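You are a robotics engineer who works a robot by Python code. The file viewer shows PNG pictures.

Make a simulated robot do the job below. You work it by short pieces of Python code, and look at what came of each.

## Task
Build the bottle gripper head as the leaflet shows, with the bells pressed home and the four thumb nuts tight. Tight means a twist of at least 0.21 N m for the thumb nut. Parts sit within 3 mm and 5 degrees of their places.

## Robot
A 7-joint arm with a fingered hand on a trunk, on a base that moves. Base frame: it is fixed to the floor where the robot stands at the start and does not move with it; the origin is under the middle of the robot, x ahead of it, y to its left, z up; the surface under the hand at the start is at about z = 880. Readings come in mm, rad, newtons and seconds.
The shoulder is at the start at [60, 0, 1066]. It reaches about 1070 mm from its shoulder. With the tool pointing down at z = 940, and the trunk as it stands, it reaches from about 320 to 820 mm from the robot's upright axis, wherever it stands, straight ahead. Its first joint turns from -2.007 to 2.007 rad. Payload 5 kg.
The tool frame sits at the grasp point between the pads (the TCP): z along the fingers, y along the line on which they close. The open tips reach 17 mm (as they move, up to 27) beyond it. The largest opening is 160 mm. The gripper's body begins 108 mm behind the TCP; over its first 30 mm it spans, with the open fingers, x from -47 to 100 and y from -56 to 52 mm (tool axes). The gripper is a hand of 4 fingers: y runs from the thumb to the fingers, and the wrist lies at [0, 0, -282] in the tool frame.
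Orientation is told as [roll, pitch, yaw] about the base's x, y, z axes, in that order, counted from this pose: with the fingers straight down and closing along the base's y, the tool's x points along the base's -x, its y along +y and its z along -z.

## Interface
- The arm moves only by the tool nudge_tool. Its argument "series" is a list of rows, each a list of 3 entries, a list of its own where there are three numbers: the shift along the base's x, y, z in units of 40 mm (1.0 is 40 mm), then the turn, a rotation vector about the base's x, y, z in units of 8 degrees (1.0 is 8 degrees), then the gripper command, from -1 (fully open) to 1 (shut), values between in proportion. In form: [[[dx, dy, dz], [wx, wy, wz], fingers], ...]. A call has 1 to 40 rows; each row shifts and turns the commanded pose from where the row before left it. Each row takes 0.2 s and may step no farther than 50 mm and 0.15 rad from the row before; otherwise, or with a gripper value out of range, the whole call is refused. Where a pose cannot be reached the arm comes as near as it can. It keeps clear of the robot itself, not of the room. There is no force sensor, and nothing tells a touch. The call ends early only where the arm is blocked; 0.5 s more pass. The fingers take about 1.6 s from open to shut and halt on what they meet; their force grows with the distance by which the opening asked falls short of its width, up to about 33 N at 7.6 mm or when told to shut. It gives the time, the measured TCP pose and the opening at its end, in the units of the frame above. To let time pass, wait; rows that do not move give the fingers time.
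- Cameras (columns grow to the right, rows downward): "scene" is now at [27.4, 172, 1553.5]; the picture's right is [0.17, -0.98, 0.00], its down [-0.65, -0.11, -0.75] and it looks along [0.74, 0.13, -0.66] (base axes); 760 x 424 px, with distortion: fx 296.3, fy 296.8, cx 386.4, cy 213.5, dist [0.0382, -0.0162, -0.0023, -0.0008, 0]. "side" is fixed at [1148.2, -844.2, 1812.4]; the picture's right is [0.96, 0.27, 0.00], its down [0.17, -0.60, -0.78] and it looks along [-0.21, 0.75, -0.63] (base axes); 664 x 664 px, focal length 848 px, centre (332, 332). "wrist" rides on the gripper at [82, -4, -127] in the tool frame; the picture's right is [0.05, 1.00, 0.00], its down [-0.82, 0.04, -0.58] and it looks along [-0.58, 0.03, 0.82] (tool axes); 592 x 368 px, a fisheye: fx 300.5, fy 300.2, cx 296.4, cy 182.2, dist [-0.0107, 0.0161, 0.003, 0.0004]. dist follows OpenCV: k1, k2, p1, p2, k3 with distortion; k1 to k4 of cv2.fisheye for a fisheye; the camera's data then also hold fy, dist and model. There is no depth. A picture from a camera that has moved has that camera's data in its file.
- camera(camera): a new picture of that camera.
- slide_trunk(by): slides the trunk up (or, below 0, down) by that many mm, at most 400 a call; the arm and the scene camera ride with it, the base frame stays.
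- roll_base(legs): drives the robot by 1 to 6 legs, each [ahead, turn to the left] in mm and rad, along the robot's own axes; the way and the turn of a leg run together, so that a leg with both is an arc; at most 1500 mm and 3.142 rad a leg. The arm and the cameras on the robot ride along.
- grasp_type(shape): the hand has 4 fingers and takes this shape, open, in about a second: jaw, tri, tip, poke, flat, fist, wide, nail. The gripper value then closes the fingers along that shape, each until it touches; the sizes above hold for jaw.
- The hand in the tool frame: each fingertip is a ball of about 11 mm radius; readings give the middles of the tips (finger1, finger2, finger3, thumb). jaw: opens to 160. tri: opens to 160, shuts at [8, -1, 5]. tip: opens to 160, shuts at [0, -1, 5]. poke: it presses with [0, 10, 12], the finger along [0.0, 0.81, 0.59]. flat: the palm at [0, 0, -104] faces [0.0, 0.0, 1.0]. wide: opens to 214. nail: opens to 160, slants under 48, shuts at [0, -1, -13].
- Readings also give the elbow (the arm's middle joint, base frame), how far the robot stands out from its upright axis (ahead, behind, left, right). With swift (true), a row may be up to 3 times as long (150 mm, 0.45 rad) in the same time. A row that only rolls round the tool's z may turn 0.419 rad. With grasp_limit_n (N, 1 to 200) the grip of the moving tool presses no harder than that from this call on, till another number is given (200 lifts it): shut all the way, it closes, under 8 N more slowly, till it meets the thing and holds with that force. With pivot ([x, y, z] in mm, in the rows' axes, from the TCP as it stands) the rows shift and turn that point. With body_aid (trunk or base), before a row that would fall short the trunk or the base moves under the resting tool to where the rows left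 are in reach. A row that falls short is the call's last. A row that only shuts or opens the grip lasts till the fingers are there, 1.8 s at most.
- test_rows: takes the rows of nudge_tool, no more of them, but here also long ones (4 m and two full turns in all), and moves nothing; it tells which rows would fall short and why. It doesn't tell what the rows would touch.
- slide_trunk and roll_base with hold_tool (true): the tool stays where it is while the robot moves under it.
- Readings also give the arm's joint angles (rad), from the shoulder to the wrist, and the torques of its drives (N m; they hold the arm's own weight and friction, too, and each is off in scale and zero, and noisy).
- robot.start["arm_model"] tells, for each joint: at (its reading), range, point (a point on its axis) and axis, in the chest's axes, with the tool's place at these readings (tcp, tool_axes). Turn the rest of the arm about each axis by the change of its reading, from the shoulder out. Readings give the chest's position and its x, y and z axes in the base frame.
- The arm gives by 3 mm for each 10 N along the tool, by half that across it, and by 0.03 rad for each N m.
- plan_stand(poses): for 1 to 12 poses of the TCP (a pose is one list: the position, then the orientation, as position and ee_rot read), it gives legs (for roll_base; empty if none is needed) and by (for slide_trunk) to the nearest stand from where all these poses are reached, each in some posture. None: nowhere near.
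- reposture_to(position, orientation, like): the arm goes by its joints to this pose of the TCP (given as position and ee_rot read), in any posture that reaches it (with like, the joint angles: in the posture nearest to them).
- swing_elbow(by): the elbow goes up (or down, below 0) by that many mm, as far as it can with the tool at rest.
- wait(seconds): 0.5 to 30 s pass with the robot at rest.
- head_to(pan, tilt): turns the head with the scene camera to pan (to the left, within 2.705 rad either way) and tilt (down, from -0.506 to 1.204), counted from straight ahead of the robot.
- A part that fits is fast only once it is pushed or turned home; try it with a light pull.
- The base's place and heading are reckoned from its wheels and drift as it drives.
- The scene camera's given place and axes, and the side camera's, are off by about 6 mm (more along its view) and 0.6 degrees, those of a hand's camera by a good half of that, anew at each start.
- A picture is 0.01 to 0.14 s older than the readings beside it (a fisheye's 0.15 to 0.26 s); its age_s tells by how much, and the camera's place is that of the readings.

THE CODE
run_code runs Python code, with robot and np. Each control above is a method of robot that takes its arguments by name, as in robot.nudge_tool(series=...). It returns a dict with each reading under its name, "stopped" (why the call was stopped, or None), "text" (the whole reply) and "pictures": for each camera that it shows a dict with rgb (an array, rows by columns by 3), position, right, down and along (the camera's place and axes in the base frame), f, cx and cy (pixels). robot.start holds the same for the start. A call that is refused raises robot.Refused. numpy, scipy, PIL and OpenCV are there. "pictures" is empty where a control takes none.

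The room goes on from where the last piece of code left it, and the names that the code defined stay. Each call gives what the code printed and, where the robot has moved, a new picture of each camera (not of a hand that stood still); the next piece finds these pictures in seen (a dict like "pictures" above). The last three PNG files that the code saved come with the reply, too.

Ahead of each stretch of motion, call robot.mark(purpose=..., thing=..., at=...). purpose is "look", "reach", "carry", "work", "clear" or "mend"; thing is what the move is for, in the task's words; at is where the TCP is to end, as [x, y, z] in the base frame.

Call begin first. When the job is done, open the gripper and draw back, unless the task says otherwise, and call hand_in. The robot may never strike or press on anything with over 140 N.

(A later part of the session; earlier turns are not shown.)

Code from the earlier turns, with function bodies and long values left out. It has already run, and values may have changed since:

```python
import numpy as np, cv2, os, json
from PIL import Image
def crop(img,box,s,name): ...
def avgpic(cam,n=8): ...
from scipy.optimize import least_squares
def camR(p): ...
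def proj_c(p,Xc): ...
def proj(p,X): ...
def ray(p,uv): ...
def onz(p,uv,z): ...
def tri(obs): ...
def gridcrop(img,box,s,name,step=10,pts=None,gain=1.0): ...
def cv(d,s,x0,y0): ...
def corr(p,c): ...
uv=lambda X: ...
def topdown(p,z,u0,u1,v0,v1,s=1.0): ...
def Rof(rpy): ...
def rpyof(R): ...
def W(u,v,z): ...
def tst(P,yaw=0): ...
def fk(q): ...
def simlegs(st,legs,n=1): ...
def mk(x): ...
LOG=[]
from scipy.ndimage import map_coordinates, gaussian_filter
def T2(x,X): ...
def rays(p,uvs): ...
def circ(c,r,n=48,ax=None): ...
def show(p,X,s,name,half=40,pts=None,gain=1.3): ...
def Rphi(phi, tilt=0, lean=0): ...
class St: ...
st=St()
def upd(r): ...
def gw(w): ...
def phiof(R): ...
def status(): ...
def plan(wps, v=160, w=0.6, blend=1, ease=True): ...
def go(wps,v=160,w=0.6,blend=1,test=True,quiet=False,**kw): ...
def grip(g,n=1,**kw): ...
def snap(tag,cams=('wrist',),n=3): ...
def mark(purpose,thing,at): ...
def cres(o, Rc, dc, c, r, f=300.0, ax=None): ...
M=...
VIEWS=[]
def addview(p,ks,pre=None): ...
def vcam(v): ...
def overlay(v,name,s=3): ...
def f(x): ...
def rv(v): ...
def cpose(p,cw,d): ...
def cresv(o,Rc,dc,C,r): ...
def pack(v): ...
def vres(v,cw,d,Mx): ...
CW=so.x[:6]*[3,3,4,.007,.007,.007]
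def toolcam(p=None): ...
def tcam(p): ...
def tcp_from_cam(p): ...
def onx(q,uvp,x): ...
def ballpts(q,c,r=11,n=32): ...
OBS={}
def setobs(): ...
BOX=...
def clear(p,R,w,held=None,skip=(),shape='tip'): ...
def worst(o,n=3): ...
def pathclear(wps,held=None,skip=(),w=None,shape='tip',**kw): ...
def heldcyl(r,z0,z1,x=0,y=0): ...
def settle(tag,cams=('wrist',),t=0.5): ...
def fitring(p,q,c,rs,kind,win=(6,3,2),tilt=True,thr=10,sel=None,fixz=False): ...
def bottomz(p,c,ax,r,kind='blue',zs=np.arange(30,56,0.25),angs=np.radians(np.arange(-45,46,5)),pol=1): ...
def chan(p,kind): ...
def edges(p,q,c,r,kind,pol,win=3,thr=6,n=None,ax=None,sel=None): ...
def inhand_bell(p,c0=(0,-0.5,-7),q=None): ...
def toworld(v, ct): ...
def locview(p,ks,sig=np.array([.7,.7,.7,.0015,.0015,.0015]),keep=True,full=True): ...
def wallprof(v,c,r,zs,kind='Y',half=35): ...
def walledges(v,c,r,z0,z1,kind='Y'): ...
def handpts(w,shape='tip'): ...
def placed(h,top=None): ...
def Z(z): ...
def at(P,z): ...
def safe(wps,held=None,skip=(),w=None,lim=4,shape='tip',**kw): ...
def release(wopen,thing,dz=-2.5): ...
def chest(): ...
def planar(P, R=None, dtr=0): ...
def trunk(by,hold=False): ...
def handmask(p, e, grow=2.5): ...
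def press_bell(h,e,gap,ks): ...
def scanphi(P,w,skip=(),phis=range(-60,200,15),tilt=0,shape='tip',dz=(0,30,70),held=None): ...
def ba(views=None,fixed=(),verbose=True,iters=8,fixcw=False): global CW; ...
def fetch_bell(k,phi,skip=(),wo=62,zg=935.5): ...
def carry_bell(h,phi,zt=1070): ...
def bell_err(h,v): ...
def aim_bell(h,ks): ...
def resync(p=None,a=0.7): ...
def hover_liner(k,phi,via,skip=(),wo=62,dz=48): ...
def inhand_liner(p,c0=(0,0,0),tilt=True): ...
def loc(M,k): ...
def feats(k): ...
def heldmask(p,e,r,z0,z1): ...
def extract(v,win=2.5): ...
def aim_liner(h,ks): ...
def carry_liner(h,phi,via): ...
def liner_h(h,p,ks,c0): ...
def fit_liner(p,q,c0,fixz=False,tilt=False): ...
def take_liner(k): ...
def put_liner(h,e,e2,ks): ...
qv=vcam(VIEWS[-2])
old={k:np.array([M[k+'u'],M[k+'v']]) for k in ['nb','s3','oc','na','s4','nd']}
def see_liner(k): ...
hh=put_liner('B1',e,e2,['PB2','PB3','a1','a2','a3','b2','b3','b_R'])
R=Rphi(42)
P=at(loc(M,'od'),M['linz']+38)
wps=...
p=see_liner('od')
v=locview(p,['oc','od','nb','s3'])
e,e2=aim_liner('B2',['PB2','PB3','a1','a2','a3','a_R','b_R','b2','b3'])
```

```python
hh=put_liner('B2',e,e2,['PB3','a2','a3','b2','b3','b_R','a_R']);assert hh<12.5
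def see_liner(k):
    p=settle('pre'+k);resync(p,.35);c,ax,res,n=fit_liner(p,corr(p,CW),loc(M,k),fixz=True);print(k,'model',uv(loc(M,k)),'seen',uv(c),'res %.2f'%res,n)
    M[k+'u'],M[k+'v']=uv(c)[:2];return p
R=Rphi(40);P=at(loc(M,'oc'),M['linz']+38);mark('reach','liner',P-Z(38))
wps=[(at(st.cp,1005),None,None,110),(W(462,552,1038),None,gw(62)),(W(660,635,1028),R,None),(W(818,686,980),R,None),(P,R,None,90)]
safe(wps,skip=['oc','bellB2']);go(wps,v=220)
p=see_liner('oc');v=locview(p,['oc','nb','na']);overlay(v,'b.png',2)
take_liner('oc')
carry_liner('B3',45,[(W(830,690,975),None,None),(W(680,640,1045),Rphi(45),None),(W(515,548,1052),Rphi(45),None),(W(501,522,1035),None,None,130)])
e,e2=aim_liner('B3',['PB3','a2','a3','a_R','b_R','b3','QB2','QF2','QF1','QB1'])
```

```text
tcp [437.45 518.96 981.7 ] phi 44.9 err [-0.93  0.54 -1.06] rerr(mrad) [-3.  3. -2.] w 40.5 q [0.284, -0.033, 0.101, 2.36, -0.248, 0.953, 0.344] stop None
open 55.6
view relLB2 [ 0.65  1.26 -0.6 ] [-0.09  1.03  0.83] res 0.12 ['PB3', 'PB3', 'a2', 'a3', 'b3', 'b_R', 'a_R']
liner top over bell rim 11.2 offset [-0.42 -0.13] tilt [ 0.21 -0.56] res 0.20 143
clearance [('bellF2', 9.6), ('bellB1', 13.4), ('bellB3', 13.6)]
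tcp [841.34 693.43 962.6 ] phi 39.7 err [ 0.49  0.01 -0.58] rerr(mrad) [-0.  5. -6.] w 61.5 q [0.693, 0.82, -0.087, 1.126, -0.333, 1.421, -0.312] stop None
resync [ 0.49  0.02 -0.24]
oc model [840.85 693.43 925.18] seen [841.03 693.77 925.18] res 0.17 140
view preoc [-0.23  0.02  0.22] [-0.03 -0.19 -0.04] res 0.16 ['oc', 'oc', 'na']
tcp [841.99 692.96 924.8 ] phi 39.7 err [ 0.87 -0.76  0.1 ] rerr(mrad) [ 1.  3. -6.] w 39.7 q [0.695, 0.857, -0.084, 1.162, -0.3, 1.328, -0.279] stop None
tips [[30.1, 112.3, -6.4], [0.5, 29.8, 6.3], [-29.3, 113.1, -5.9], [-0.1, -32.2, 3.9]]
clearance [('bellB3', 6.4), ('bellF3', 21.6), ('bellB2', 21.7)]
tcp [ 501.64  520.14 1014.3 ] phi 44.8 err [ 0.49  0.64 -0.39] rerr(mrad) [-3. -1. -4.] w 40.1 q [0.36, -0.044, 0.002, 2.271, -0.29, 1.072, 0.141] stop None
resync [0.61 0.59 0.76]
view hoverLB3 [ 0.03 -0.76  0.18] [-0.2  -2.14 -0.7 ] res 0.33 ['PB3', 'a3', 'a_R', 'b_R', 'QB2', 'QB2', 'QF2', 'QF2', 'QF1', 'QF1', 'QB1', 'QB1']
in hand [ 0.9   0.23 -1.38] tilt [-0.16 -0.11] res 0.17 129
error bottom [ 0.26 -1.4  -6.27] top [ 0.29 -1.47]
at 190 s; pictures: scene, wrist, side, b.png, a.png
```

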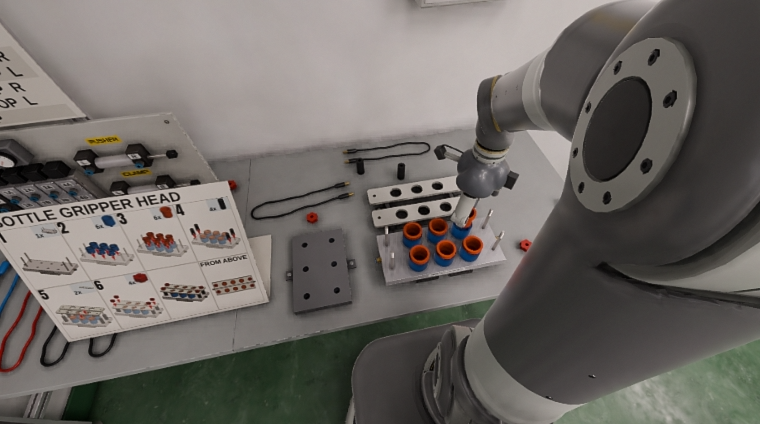

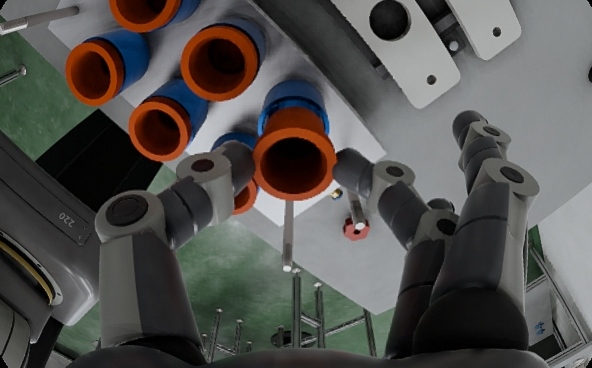

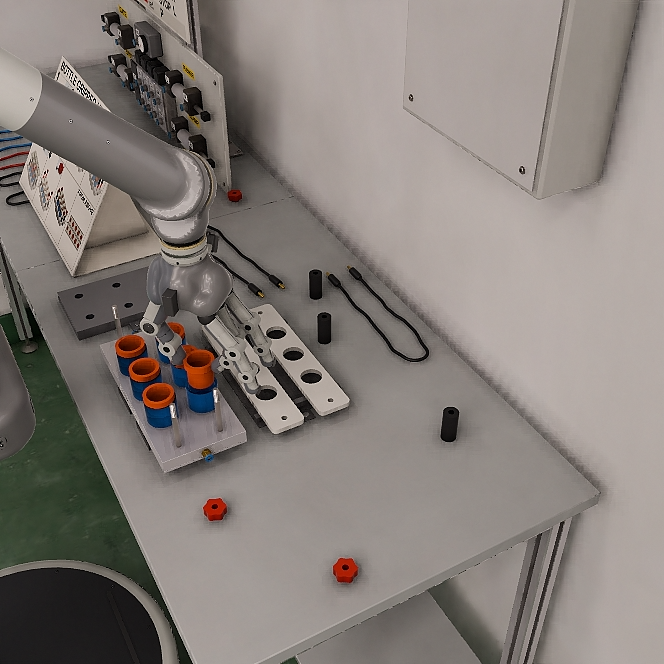

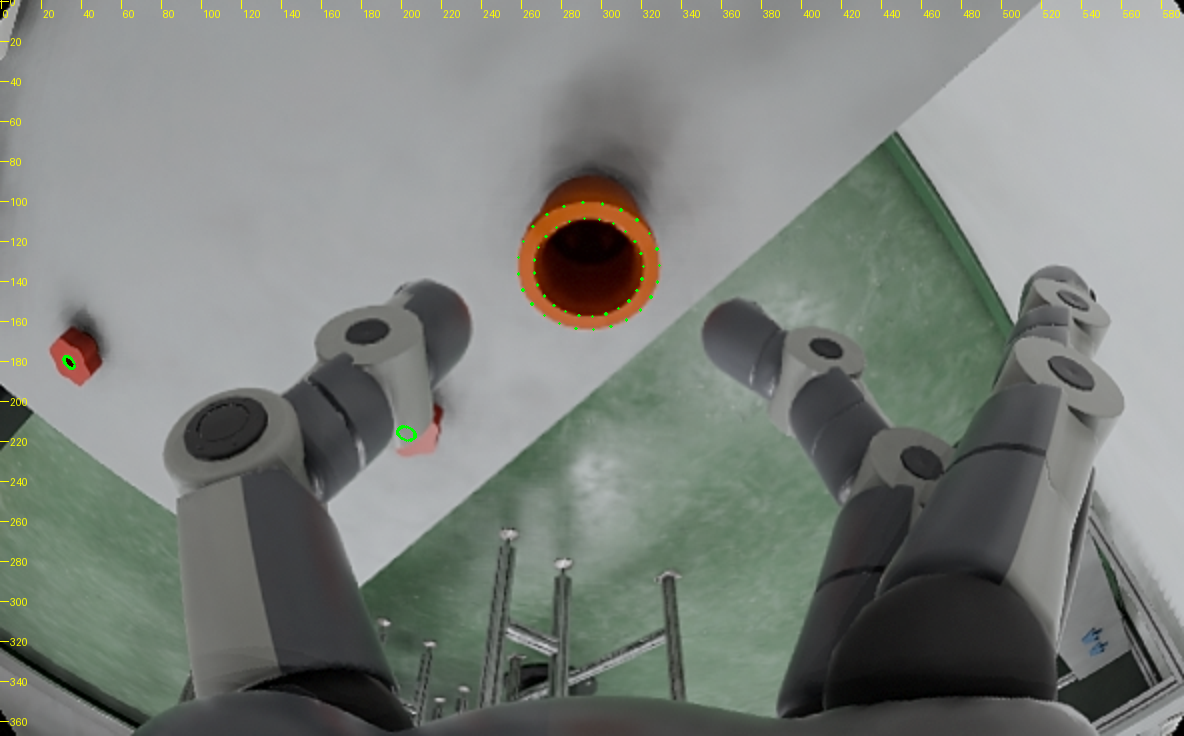

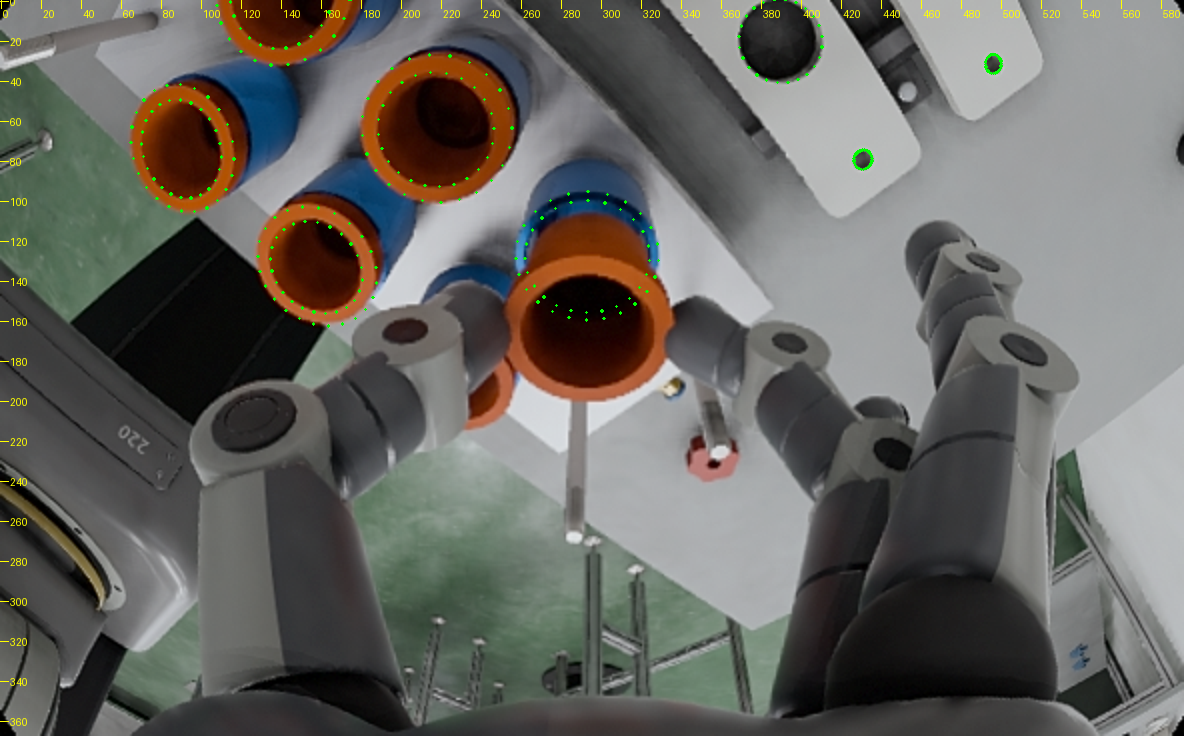

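```python
hh=put_liner('B3',e,e2,['a3','a_R','b_R','QB2','QF2','QF1','QB1'])
from PIL import ImageDraw
def tile(items,name,cols=4,half=22,s=8,gain=1.2):
    ims=[]
    for v,X,pts in items:
        q=vcam(v);c=proj(q,X)[0];x0,y0=int(round(c[0]))-half,int(round(c[1]))-half
        a=np.pad(v['p']['rgb'],((100,100),(100,100),(0,0)))[y0+100:y0+100+2*half,x0+100:x0+100+2*half]
        im=Image.fromarray(np.clip(255*(a/255.)**(1/gain),0,255).astype(np.uint8)).resize((2*half*s,2*half*s),Image.BICUBIC);d=ImageDraw.Draw(im);d.text((3,3),v['p']['tag'],fill=(255,255,0))
        if pts is not None:
            for u,w in proj(q,pts): x=(u-x0+.5)*s;y=(w-y0+.5)*s;d.ellipse([x-1,y-1,x+1,y+1],fill=(0,255,0))
        ims.append(im)
    rows=-(-len(ims)//cols);o=Image.new('RGB',(cols*2*half*s,rows*2*half*s))
    for i,im in enumerate(ims): o.paste(im,((i%cols)*2*half*s,(i//cols)*2*half*s))
    o.save(name)
VT={v['p']['tag']:v for v in VIEWS}
items=[(VT[t],loc(M,k),np.vstack([circ(loc(M,k),4,12),circ(loc(M,k)-Z(20),4,6)])) for t,k in [('hoverF1','sFL'),('pullF1','sFL'),('pullF1','sBL'),('hoverLF1','sFL'),('hoverB1','sBL'),('hoverB2','sBL'),('hoverLF2','sFR'),('hoverLF3','sBR'),('hoverLF3','sFR'),('hoverB3','sFR'),('hoverF3','sBR'),('hoverLB3','sFR')]]
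tile(items,'a.png',4,24,8);ba()
```

```text
tcp [501.7  518.02 980.  ] phi 44.8 err [-0.16 -0.46 -2.45] rerr(mrad) [-3. -1. -4.] w 40.1 q [0.358, 0.01, 0.0, 2.316, -0.253, 0.955, 0.176] stop None
open 55.6
view relLB3 [-0.35 -0.13 -0.83] [-0.13 -1.54 -0.05] res 0.28 ['a3', 'a_R', 'b_R', 'QB2', 'QB2', 'QF2', 'QF2', 'QF1', 'QF1', 'QB1', 'QB1']
liner top over bell rim 11.5 offset [-0.59 -0.01] tilt [ 0.81 -0.51] res 0.19 144
CW [ 2.65  0.67 -5.81] [-5.68 -4.77 -0.21] sd [0.25 1.54 2.15] [0.44 0.56 0.67]
L1u=102.0(0.3) L1v=439.1(0.4) L2u=102.2(0.3) L2v=508.9(0.4) L3u=102.3(0.3) L3v=578.8(0.4) R2u=171.9(0.3) R2v=508.6(0.3) R3u=172.2(0.3) R3v=578.5(0.3) aa=-2.2(0.8) au=437.3(0.2) av=622.6(0.2) ba=-2.6(0.8) barz=905.0(2.6) bellz=942.9(2.6) bu=437.6(0.3) bv=702.7(0.2) hlin=52.0(0.3) linz=925.2(2.6) nau=668.8(0.8) nav=462.4(1.1) ncu=124.8(0.4) ncv=667.6(0.4) nutz=900.6(2.6) oau=669.3(0.3) oav=687.8(0.3) obu=623.0(0.3) obv=817.7(0.3) ocu=841.0(0.5) ocv=693.5(0.4) odu=819.8(0.4) odv=796.6(0.4) oeu=151.7(0.4) oev=821.5(0.4) ofu=41.0(0.5) ofv=818.9(0.5) pa=-3.2(0.8) pu=437.0(0.2) pv=487.7(0.2) pz=928.6(2.6) r_bi=20.4(0.0) r_big=17.5(0.0) r_bo=23.4(0.0) r_hole=6.3(0.0) r_li=17.3(0.0) r_lo=22.4(0.0) r_nb=4.1(0.1) r_sb=4.4(0.1) r_small=4.5(0.0) s1u=286.7(0.4) s1v=826.4(0.3) s2u=407.7(0.3) s2v=778.4(0.3) s3u=702.8(0.4) s3v=830.7(0.4) spz=933.9(2.6)
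at 193 s; pictures: scene, wrist, side, a.png
```

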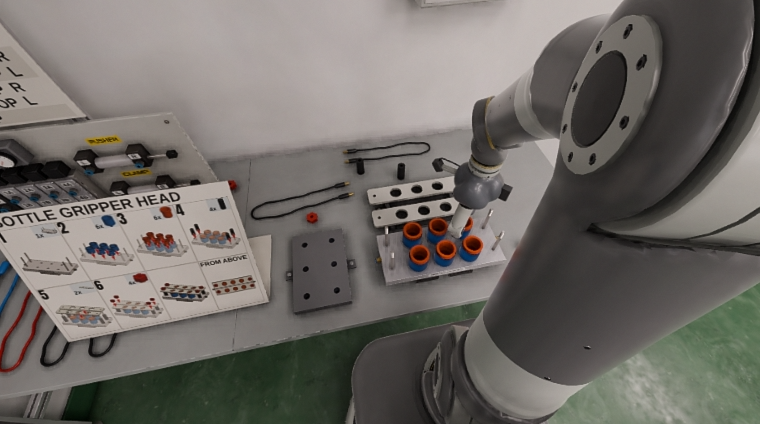

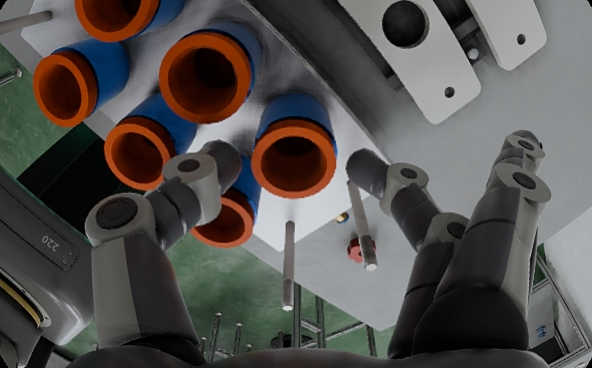

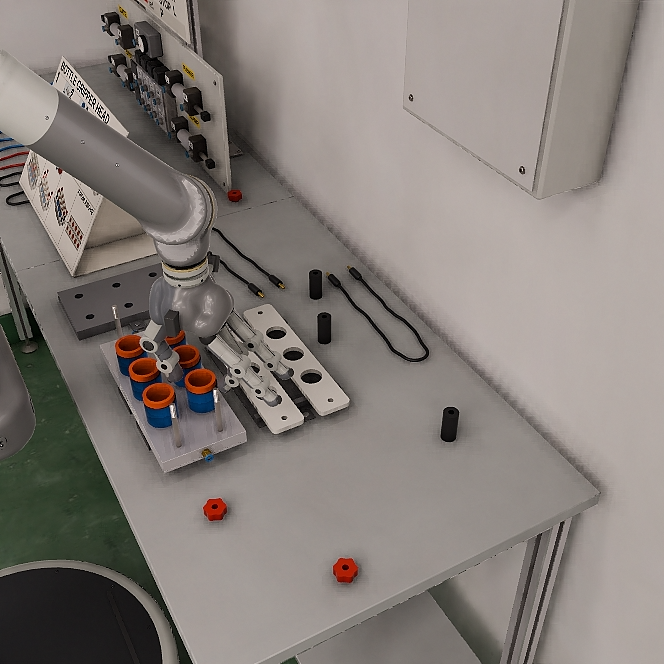

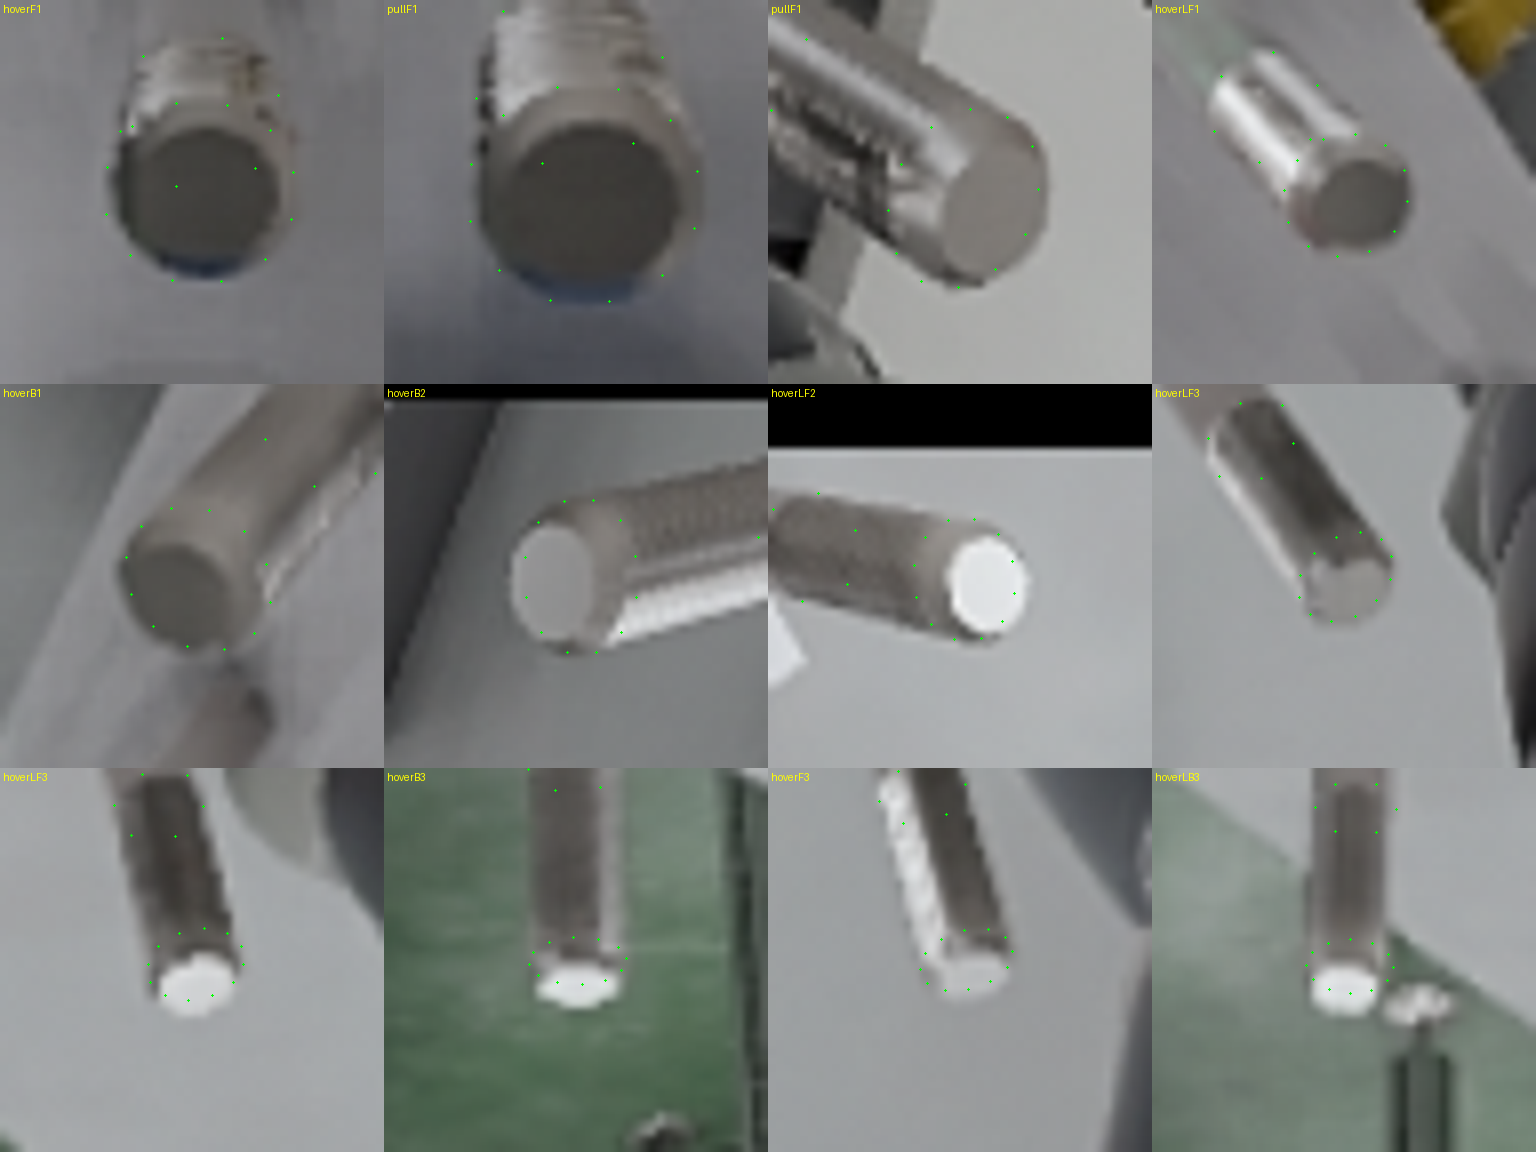

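```python
def tilepx(v,X,i,px,py,half=24,s=8,cols=4):
    c=proj(vcam(v),X)[0];x0,y0=int(round(c[0]))-half,int(round(c[1]))-half
    return ((px-(i%cols)*2*half*s)/s+x0-.5,(py-(i//cols)*2*half*s)/s+y0-.5)
cen=[(204,193),(586,202),(995,205),(1363,203),(175,594),(553,583),(987,584),(1350,591),(197,985),(579,986),(973,975),(1344,989)]
lab=['sFL','sFL','sBL','sFL','sBL','sBL','sFR','sBR','sFR','sFR','sBR','sFR']
SOBS=[(lab[i],items[i][0],tilepx(items[i][0],items[i][1],i,*cen[i])) for i in range(12)]
for k in ['sFL','sBL','sFR','sBR']:
    X,e=tri([(vcam(v),px) for kk,v,px in SOBS if kk==k]);print(k,uv(X-loc(M,k)),e)
print([uv(onz(vcam(v),px,M['pz']+82)-loc(M,k))[:2].round(1).tolist() for k,v,px in SOBS])
for t,k in [('preoe','s1'),('preob','s3'),('tip','s2')]:
    v=VT[t];c,ax,res,n=fitring(v['p'],vcam(v),loc(M,k),[(10.3,0)],'Y',win=(2.5,),tilt=False,thr=5,fixz=True)
    e=rays(v['p'],edges(v['p'],vcam(v),loc(M,k),10.3,'Y',0,2.5,5));q=vcam(v);d=e@camR(q).T;X=q['position']+d*((M['spz']-q['position'][2])/d[:,2])[:,None];rr=np.linalg.norm(X-loc(M,k),axis=1)
    print(k,'r',np.percentile(rr,[25,50,75]),walledges(v,loc(M,k),np.median(rr),40,62))
VT={v['p']['tag']:v for v in VIEWS}
tile([(VT[t],loc(M,k),circ(loc(M,k),16,12)) for t,k in [('preoe','nc'),('preof','nc'),('preoc','na'),('hoverLB2','na'),('hoverLF1','nc'),('preoa','nb'),('tip','nc'),('preob','na')]],'a.png',4,24,8,1.4)
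```

```text
sFL [-0.44  0.05  2.2 ] [0.1, 0.1, 0.0]
sBL [-0.42 -0.06  1.89] [0.2, 0.1, 0.2]
sFR [ 0.04 -0.28  2.27] [0.2, 0.1, 0.2, 0.4]
sBR [-1.26 -0.36  2.77] [0.1, 0.1]
[[-0.5, 0.1], [-0.4, -0.0], [-0.7, -0.3], [-0.5, -0.1], [-0.4, 0.2], [0.2, 0.2], [0.1, -0.1], [-0.8, -0.4], [-0.2, -0.2], [0.1, 0.0], [-0.9, -0.2], [-0.1, -0.6]]
s1 r [11.68 11.96 12.09] [(51.25, 4.44)]
s3 r [11.89 11.95 12.03] [(51.25, 6.41)]
s2 r [11.62 11.68 11.88] [(51.5, 3.44)]
at 193 s; pictures: a.png
```

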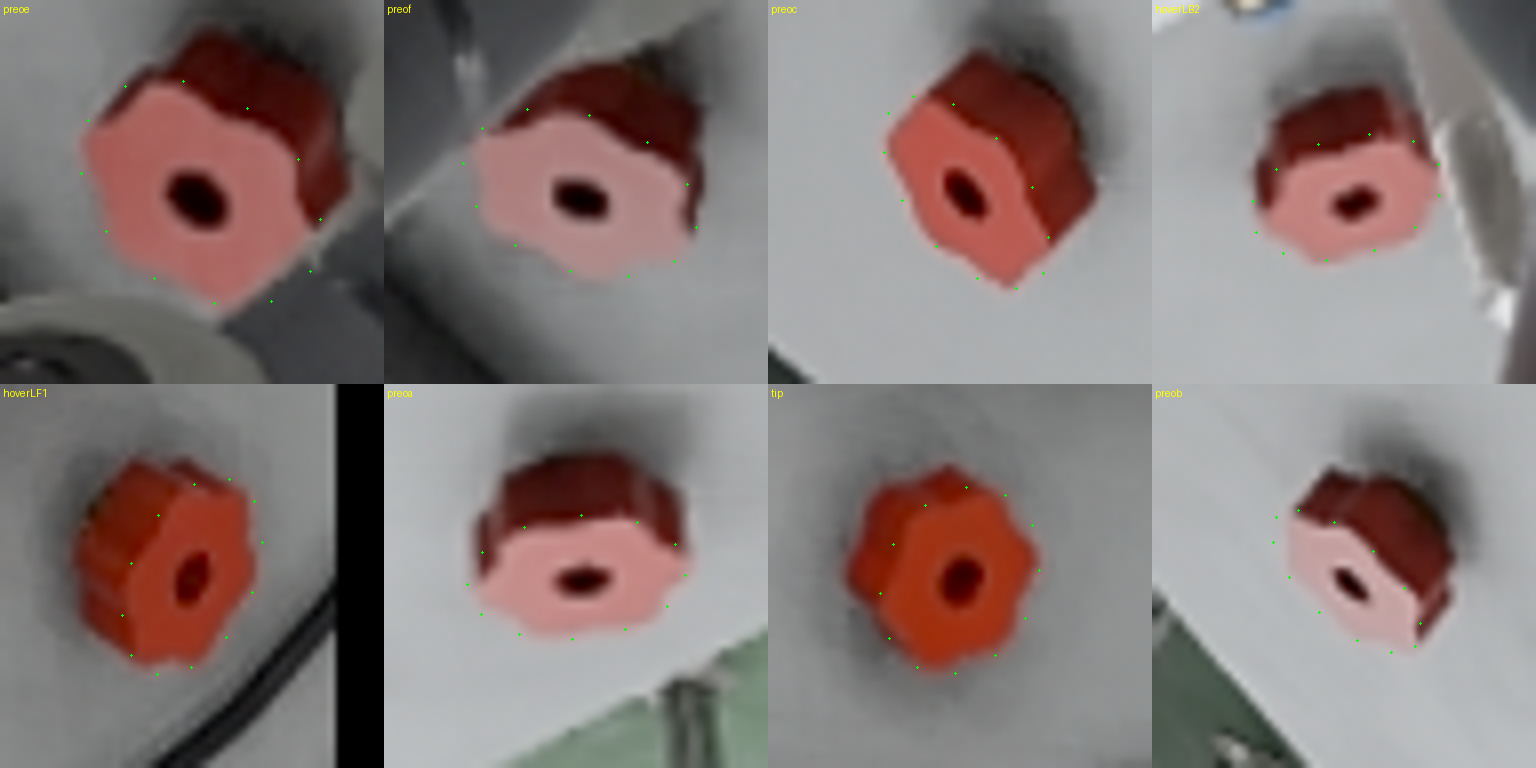

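```python
M['studh']=82;M['r_so']=11.95;HSP=52
_loc3=loc
def loc(M,k):
    if k[:2] in('sF','sB'): return _loc3(M,k)+W(-.4,-.1,0)
    return _loc3(M,k)
setobs();BOX['plate']=(288,587,423,553,880,M['pz']);BOX['bara']=(288,586,592,654,880,905);BOX['barb']=(288,586,672,734,880,905);BOX['table']=(-1000,895,355,960,850,882)
for h in ['F1','F2','F3','B1','B2','B3']: placed(h,52)
M['s4v']-=3.5;M['s4u']-=2;M['ndv']-=3;M['ndu']-=2.5
for k in ['s1','s2','s3','s4']: OBS[k]=(M[k+'u'],M[k+'v'],12,880,934)
for k in ['na','nb','nc','nd']: OBS[k]=(M[k+'u'],M[k+'v'],17,880,901)
for k in ['sFL','sBL','sFR','sBR']: print(k);scanphi(at(loc(M,k),980),36,['plate',k],phis=range(-60,240,15),dz=(0,30))
for k in ['s1','s2','s3','s4']: print(k);scanphi(at(loc(M,k),930),42,[k,'table'],phis=range(-60,240,15),dz=(0,20,40))
gridcrop(snap('x',('scene',))['rgb'],(0,90,300,300),5,'a.png',20,None,1.2)
```

```text
sFL
-60:sBL 14 | -45:bellF1 12 | -30:bellF2 -0 | -15:bellF2 -11 | 0:bellF1 -5 | 15:bellB1 -12 | 30:bellB1 -16 | 45:bellB1 -5 | 60:bellB1 -16 | 75:bellB1 -12 | 90:sBL -4 | 105:sBL 3 | 120:sBL 16 | 135:bellF1 12 | 150:bellF1 4 | 165:bellF1 -2 | 180:bellF1 -4 | 195:bellF1 -2 | 210:bellF1 4 | 225:bellF1 12
sBL
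-60:bellF1 -16 | -45:bellF1 -4 | -30:bellF1 -16 | -15:bellF1 -12 | 0:bellB1 -5 | 15:bellB2 -11 | 30:bellB2 0 | 45:bellB1 12 | 60:sFL 14 | 75:sFL 2 | 90:sFL -5 | 105:sFL 2 | 120:sFL 14 | 135:bellB1 12 | 150:bellB1 4 | 165:bellB1 -2 | 180:bellB1 -4 | 195:bellB1 -2 | 210:bellB1 4 | 225:bellB1 12
sFR
-60:sBR 14 | -45:bellF3 11 | -30:bellF3 3 | -15:bellF3 -2 | 0:bellF3 -5 | 15:bellF3 -2 | 30:bellF3 4 | 45:bellF3 12 | 60:sBR 15 | 75:sBR 3 | 90:sBR -4 | 105:bellB3 -12 | 120:bellB3 -16 | 135:bellB3 -5 | 150:bellB3 -16 | 165:bellB3 -11 | 180:bellF3 -6 | 195:bellF2 -11 | 210:bellF2 0 | 225:bellF3 11
sBR
-60:sFR 16 | -45:bellB3 11 | -30:bellB3 3 | -15:bellB3 -2 | 0:bellB3 -5 | 15:bellB3 -2 | 30:bellB3 4 | 45:bellB3 12 | 60:sFR 14 | 75:sFR 2 | 90:sFR -5 | 105:sFR 2 | 120:sFR 14 | 135:bellB3 11 | 150:bellB2 -1 | 165:bellB2 -11 | 180:bellB3 -6 | 195:bellF3 -12 | 210:bellF3 -16 | 225:bellF3 -4
s1
-60:barb 10 | -45:s2 -0 | -30:s2 -4 | -15:s2 -1 | 0:s2 -3 | 15:s2 25 | 30:s2 50 | 45:wall 44 | 60:wall 31 | 75:wall 26 | 90:wall 30 | 105:wall 26 | 120:wall 31 | 135:wall 44 | 150:s2 58 | 165:s2 57 | 180:s2 63 | 195:s2 72 | 210:barb 63 | 225:barb 41
s2
-60:barb 10 | -45:barb 10 | -30:barb 10 | -15:barb 10 | 0:barb 14 | 15:barb 30 | 30:barb 24 | 45:barb 19 | 60:barb 15 | 75:barb 13 | 90:barb 13 | 105:barb 13 | 120:barb 15 | 135:s1 -0 | 150:s1 -4 | 165:s1 -1 | 180:s1 -3 | 195:barb 10 | 210:barb 10 | 225:barb 10
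s3
-60:cabinet 10 | -45:cabinet 10 | -30:cabinet 10 | -15:cabinet 10 | 0:cabinet 10 | 15:cabinet 10 | 30:cabinet 10 | 45:cabinet 10 | 60:cabinet 10 | 75:cabinet 10 | 90:cabinet 10 | 105:cabinet 10 | 120:cabinet 10 | 135:cabinet 10 | 150:cabinet 10 | 165:cabinet 10 | 180:cabinet 10 | 195:cabinet 10 | 210:cabinet 10 | 225:cabinet 10
s4
-60:prop -11 | -45:prop -10 | -30:prop -4 | -15:cyl -5 | 0:cyl -14 | 15:cyl -10 | 30:cyl 0 | 45:cyl 15 | 60:cyl 2 | 75:cyl -19 | 90:cyl -31 | 105:cyl -25 | 120:cyl -32 | 135:cyl -22 | 150:cyl -1 | 165:leaflet 5 | 180:leaflet 4 | 195:leaflet 7 | 210:prop -4 | 225:prop -10
at 193 s; pictures: a.png
```

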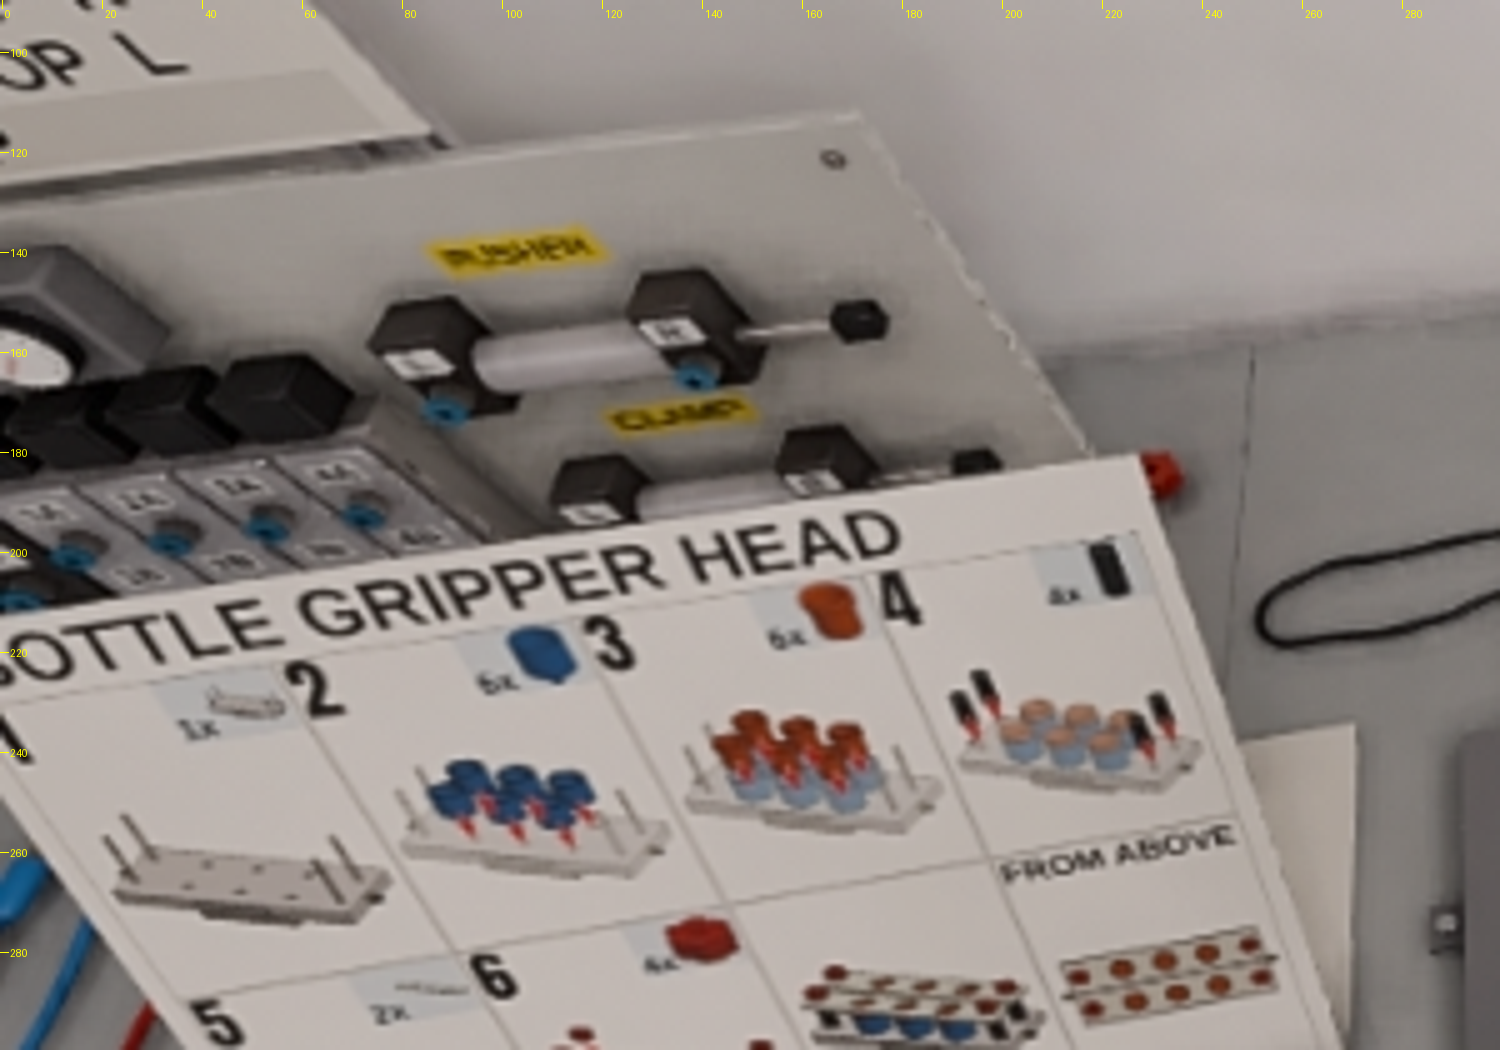

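```python
def lineedges(p,q,P3,dirs,win,thr,pol):
    P=proj(q,P3);N=proj(q,P3+dirs*.5)-P;N/=np.linalg.norm(N,axis=1)[:,None]
    s=np.arange(-win-1,win+1.01,0.25);G=P[:,None,:]+s[None,:,None]*N[:,None,:]
    I=map_coordinates(chan(p,'Y'),[G[...,1],G[...,0]],order=1,mode='nearest');D=I[:,4:]-I[:,:-4];D=np.abs(D) if pol==0 else pol*D;sd=s[2:-2];k=D.argmax(1);out=[]
    for i in range(len(P)):
        j=k[i]
        if j<3 or j>len(sd)-4 or D[i,j]<thr: continue
        ww=np.clip(D[i,j-3:j+4]-0.5*D[i,j],0,None);out.append(P[i]+N[i]*(ww@sd[j-3:j+4])/ww.sum())
    return np.array(out).reshape(-1,2)
RSP=11.9;LSP=51.5
def fit_spacer(p,q,c,sgn,ax=(0,0),zsig=None,axsig=0.2,wins=(4,2,1.5),sides=(20,46)):
    # sgn=+1: the body runs along +z from the top (tool frame); -1: world
    c=np.array(c,float);ax=np.array(ax,float);o=q['position'];Rc=camR(q);z0=c[2]
    def axis(ax): a=np.array([ax[0],ax[1],1.]);return sgn*a/np.linalg.norm(a)
    for wn in wins:
        a=axis(ax);b=c+a*LSP;vd=(o-b)-a*((o-b)@a);vd/=np.linalg.norm(vd);sd=np.cross(a,vd)
        e1=edges(p,q,c,RSP,'Y',0,wn,4,ax=ax,n=48,sel=lambda X:abs((X-c)@sd)<9.5);e2=edges(p,q,c,4.4,'Y',1,min(wn,3),4,ax=ax,n=28)
        e3=edges(p,q,b,RSP,'Y',1,wn,8,ax=ax,n=60,sel=lambda X:(X-b)@vd>3)
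        D=np.linalg.norm((o-c)-a*((o-c)@a));sn=RSP/D;ts=np.linspace(*sides,10);e4=[]
        for s in(-1,1):
            n=s*sd*np.sqrt(1-sn*sn)+vd*sn;e4.append(lineedges(p,q,c+ts[:,None]*a+n*RSP,n,wn,8,1))
        e4=np.vstack(e4);R1,R2,R3,R4=[rays(p,e) if len(e) else np.zeros((0,3)) for e in(e1,e2,e3,e4)]
        def f(x):
            a=axis(x[3:]);c=x[:3];d=R4@Rc.T;n=np.cross(d,a);n/=np.linalg.norm(n,axis=1)[:,None]
            return np.concatenate([cres(o,Rc,R1,c,RSP,ax=x[3:]),cres(o,Rc,R2,c,4.4,ax=x[3:]),cres(o,Rc,R3,c+a*LSP,RSP,ax=x[3:]),(np.abs(n@(c-o))-RSP)*300/np.linalg.norm(c+a*33-o),x[3:]/axsig*.3,np.repeat((x[2]-z0)/(zsig or 20)*.1,9)])
        so=least_squares(f,np.r_[c,ax],loss='cauchy',f_scale=max(.35,wn/4),x_scale=[1,1,1,.03,.03]);c=so.x[:3];ax=so.x[3:]
    print('spacer',c if sgn>0 else uv(c),'tilt',np.degrees(ax),'res %.2f'%np.median(np.abs(so.fun[:-11])),[len(e) for e in(e1,e2,e3,e4)])
    return c,ax,np.vstack([e1,e2,e3,e4])
def see_spacer(k):
    p=settle('pre'+k);resync(p,.35);q=corr(p,CW);print('model',uv(loc(M,k)))
    c,ax,E=fit_spacer(p,q,loc(M,k),-1,zsig=.1,axsig=.001,wins=(6,3,1.5));M[k+'u'],M[k+'v']=uv(c)[:2]
    u=proj(q,c)[0].astype(int);gridcrop(p['rgb'],(u[0]-60,max(0,u[1]-60),u[0]+60,u[1]+40),7,'b.png',10,E,1.5);return p
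def take_spacer(k):
    P=at(loc(M,k),M['spz']-4)+st.cR@[0,0.5,0]
    go([(at(P,P[2]+22),None,gw(38),100),(P,None,None,70)],quiet=True)
    r=grip(gw(12),grasp_limit_n=14);del OBS[k];assert 17<r['grip_width']<25
    p=settle('grip'+k);zt=tcp_from_cam(p)[0][2]-M['spz'];print('top by world',zt)
    c,ax,E=fit_spacer(p,tcam(p),(0,0,zt),1);gridcrop(p['rgb'],(235,90,355,200),7,'c.png',10,E,1.6);return p,c,ax
mark('clear','liner',st.cp+Z(26));trunk(26);resync(None,.5)
R=Rphi(45);P=at(loc(M,'s2'),M['spz']+34);mark('reach','spacer',P-Z(38))
wps=[(W(498,535,1030),None,gw(50),120),(W(470,620,1030),None,gw(40)),(W(415,762,985),R,None),(P,R,None,90)]
safe(wps,skip=['s2','bellB3']);go(wps,v=220)
see_spacer('s2');pg,cg,axg=take_spacer('s2')
```

```text
chest 1116.8 -> 1142.8
tcp [ 500.27  518.55 1006.6 ] phi 44.8 err [-1.59  0.07 -1.85] rerr(mrad) [-3. -1. -4.] w 55.6 q [0.318, 0.012, -0.04, 2.316, -0.251, 0.951, 0.176] stop None
resync [-1.59  0.07 -1.85]
clearance [('bellB2', 23.2), ('bellF3', 25.7), ('bellF2', 30.0)]
tcp [408.59 778.34 966.6 ] phi 44.8 err [ 0.87 -0.05 -1.27] rerr(mrad) [-5. -1. -4.] w 39.0 q [0.143, 0.602, 0.126, 1.58, -0.396, 1.138, 0.487] stop None
resync [ 0.78 -0.48 -0.67]
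model [407.72 778.39 933.87]
spacer [408.24 777.21 933.93] tilt [-0.01 -0.03] res 0.17 [21, 28, 25, 20]
tcp [407.69 777.68 928.7 ] phi 44.8 err [-0.9   0.12 -1.17] rerr(mrad) [-3. -1. -4.] w 20.0 q [0.14, 0.648, 0.12, 1.611, -0.374, 1.04, 0.524] stop None
tips [[30.5, 109.5, -2.0], [-0.2, 19.5, 6.3], [-30.1, 113.0, -5.2], [-0.1, -22.3, 4.2]]
top by world -3.7483918616583196
spacer [ 0.9   0.41 -7.11] tilt [-0.36 -0.55] res 0.13 [28, 28, 25, 20]
at 200 s; pictures: scene, wrist, side, b.png, c.png
```

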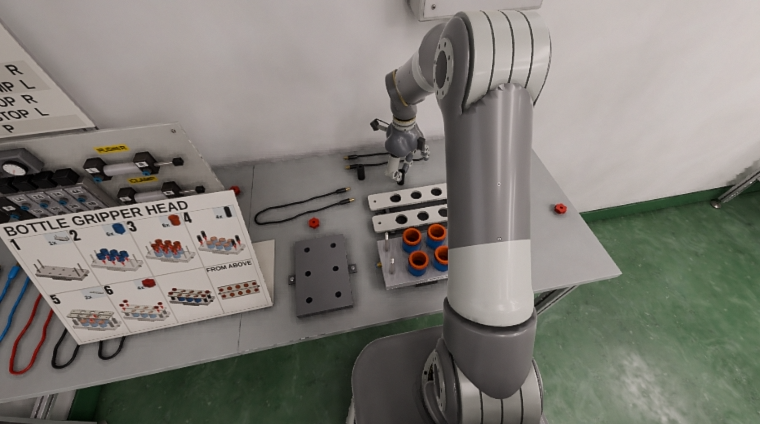

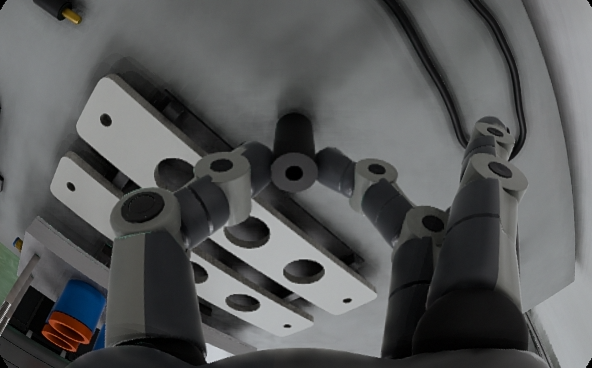

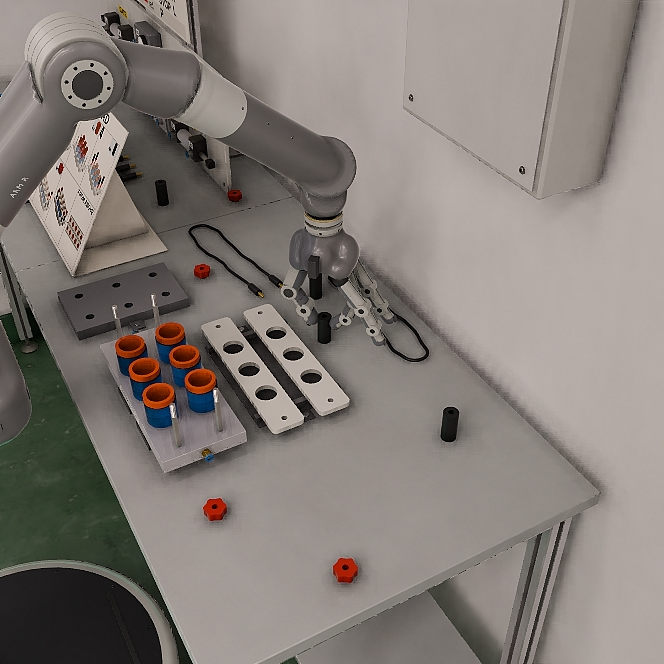

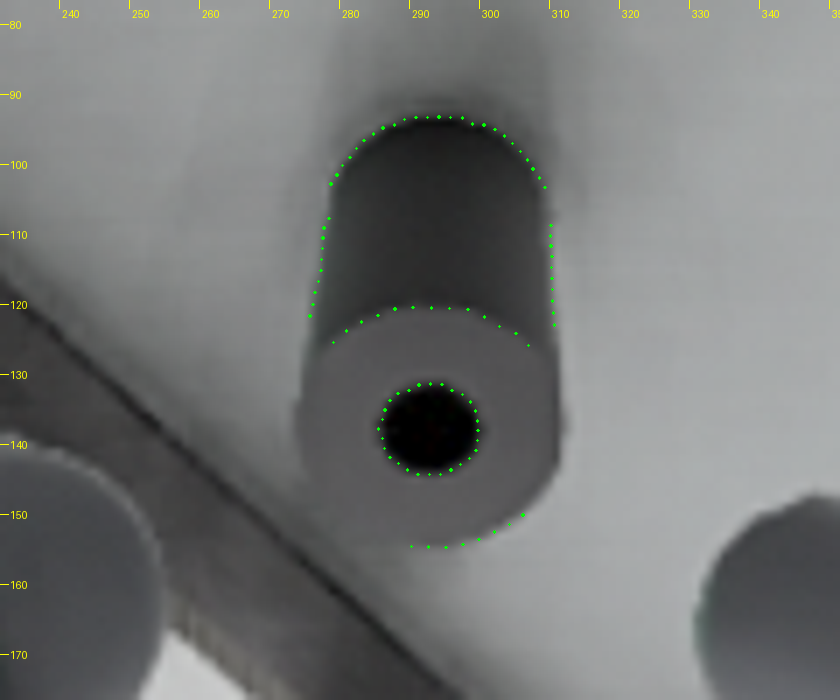

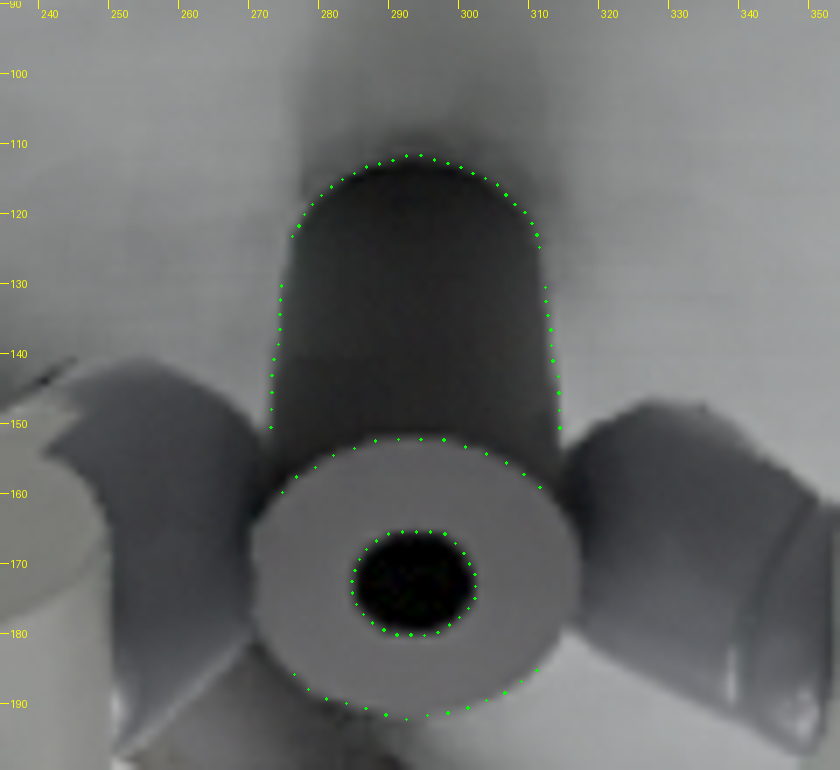

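```python
ppre=[q for q in LOG if q['tag']=='pres2'][0]
vp=locview(ppre,['s2','b_L','b1','b2','b3','b_R','a_L','a1','a2','a3','a_R']);vg2=locview(pg,['b_L','b1','b2','b3','b_R','a_L','a1','a2','a3','a_R'])
def radii(v,c):
    q=vcam(v);p=v['p'];c,ax,res,n=fitring(p,q,c,[(4.45,1)],'Y',win=(3,1.5),tilt=False,thr=4,fixz=True);out=[]
    for r,pol in[(4.45,1),(12,0)]:
        e=rays(p,edges(p,q,c,r,'Y',pol,2,4));d=e@camR(q).T;X=q['position']+d*((c[2]-q['position'][2])/d[:,2])[:,None];out.append(np.percentile(np.linalg.norm(X-c,axis=1),[25,50,75]))
    print(p['tag'],uv(c),out,walledges(v,c,out[1][1],44,58));return c
c1=radii(vp,loc(M,'s2'));c2=radii(vg2,loc(M,'s2'));radii(VT['preob'],loc(M,'s3'));radii(VT['preoe'],loc(M,'s1'))
print('spz',M['spz'],'tri',uv(tri([(vcam(vp),proj(vcam(vp),c1)[0]),(vcam(vg2),proj(vcam(vg2),c2)[0])])[0]))
def totool(v,X):
    q=tcam(v['p']);o,Rc=cpose(v['p'],CW,v['d']);return q['position']+camR(q)@(Rc.T@(X-o))
print('top in tool',totool(vg2,c2),'tool cam',tcam(pg)['position'],toolcam()[0])
```

```text
view pres2 [ 0.32 -0.72  0.18] [ 1.68  1.09 -1.83] res 0.14 ['s2', 'b_L', 'b1', 'b2', 'b3', 'b_R', 'a_L', 'a2', 'a3', 'a_R']
view grips2 [-0.42 -1.17  0.71] [ 1.38 -0.26  0.11] res 0.13 ['b_L', 'b1', 'b2', 'b3', 'b_R', 'a_L', 'a2', 'a3', 'a_R']
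pres2 [407.73 778.31 934.64] [array([4.39, 4.46, 4.55]), array([11.81, 11.96, 12.02])] [(51.25, 1.93)]
grips2 [408.45 777.93 934.64] [array([4.48, 4.53, 4.6 ]), array([11.98, 12.12, 12.22])] [(51.25, 1.62), (52.0, 1.62)]
preob [702.74 830.6  934.64] [array([4.4 , 4.47, 4.53]), array([11.87, 11.97, 12.05])] [(51.25, 6.4)]
preoe [286.67 826.43 934.64] [array([4.25, 4.36, 4.47]), array([11.8 , 11.96, 12.11])] [(51.25, 4.45)]
spz 934.6437942149493 tri [405.94 780.21 939.72]
top in tool [-0.31  0.5  -5.9 ] tool cam [  84.54   -1.83 -132.72] [  81.6    -4.29 -126.99]
at 200 s; pictures: none, as the robot has not moved
```

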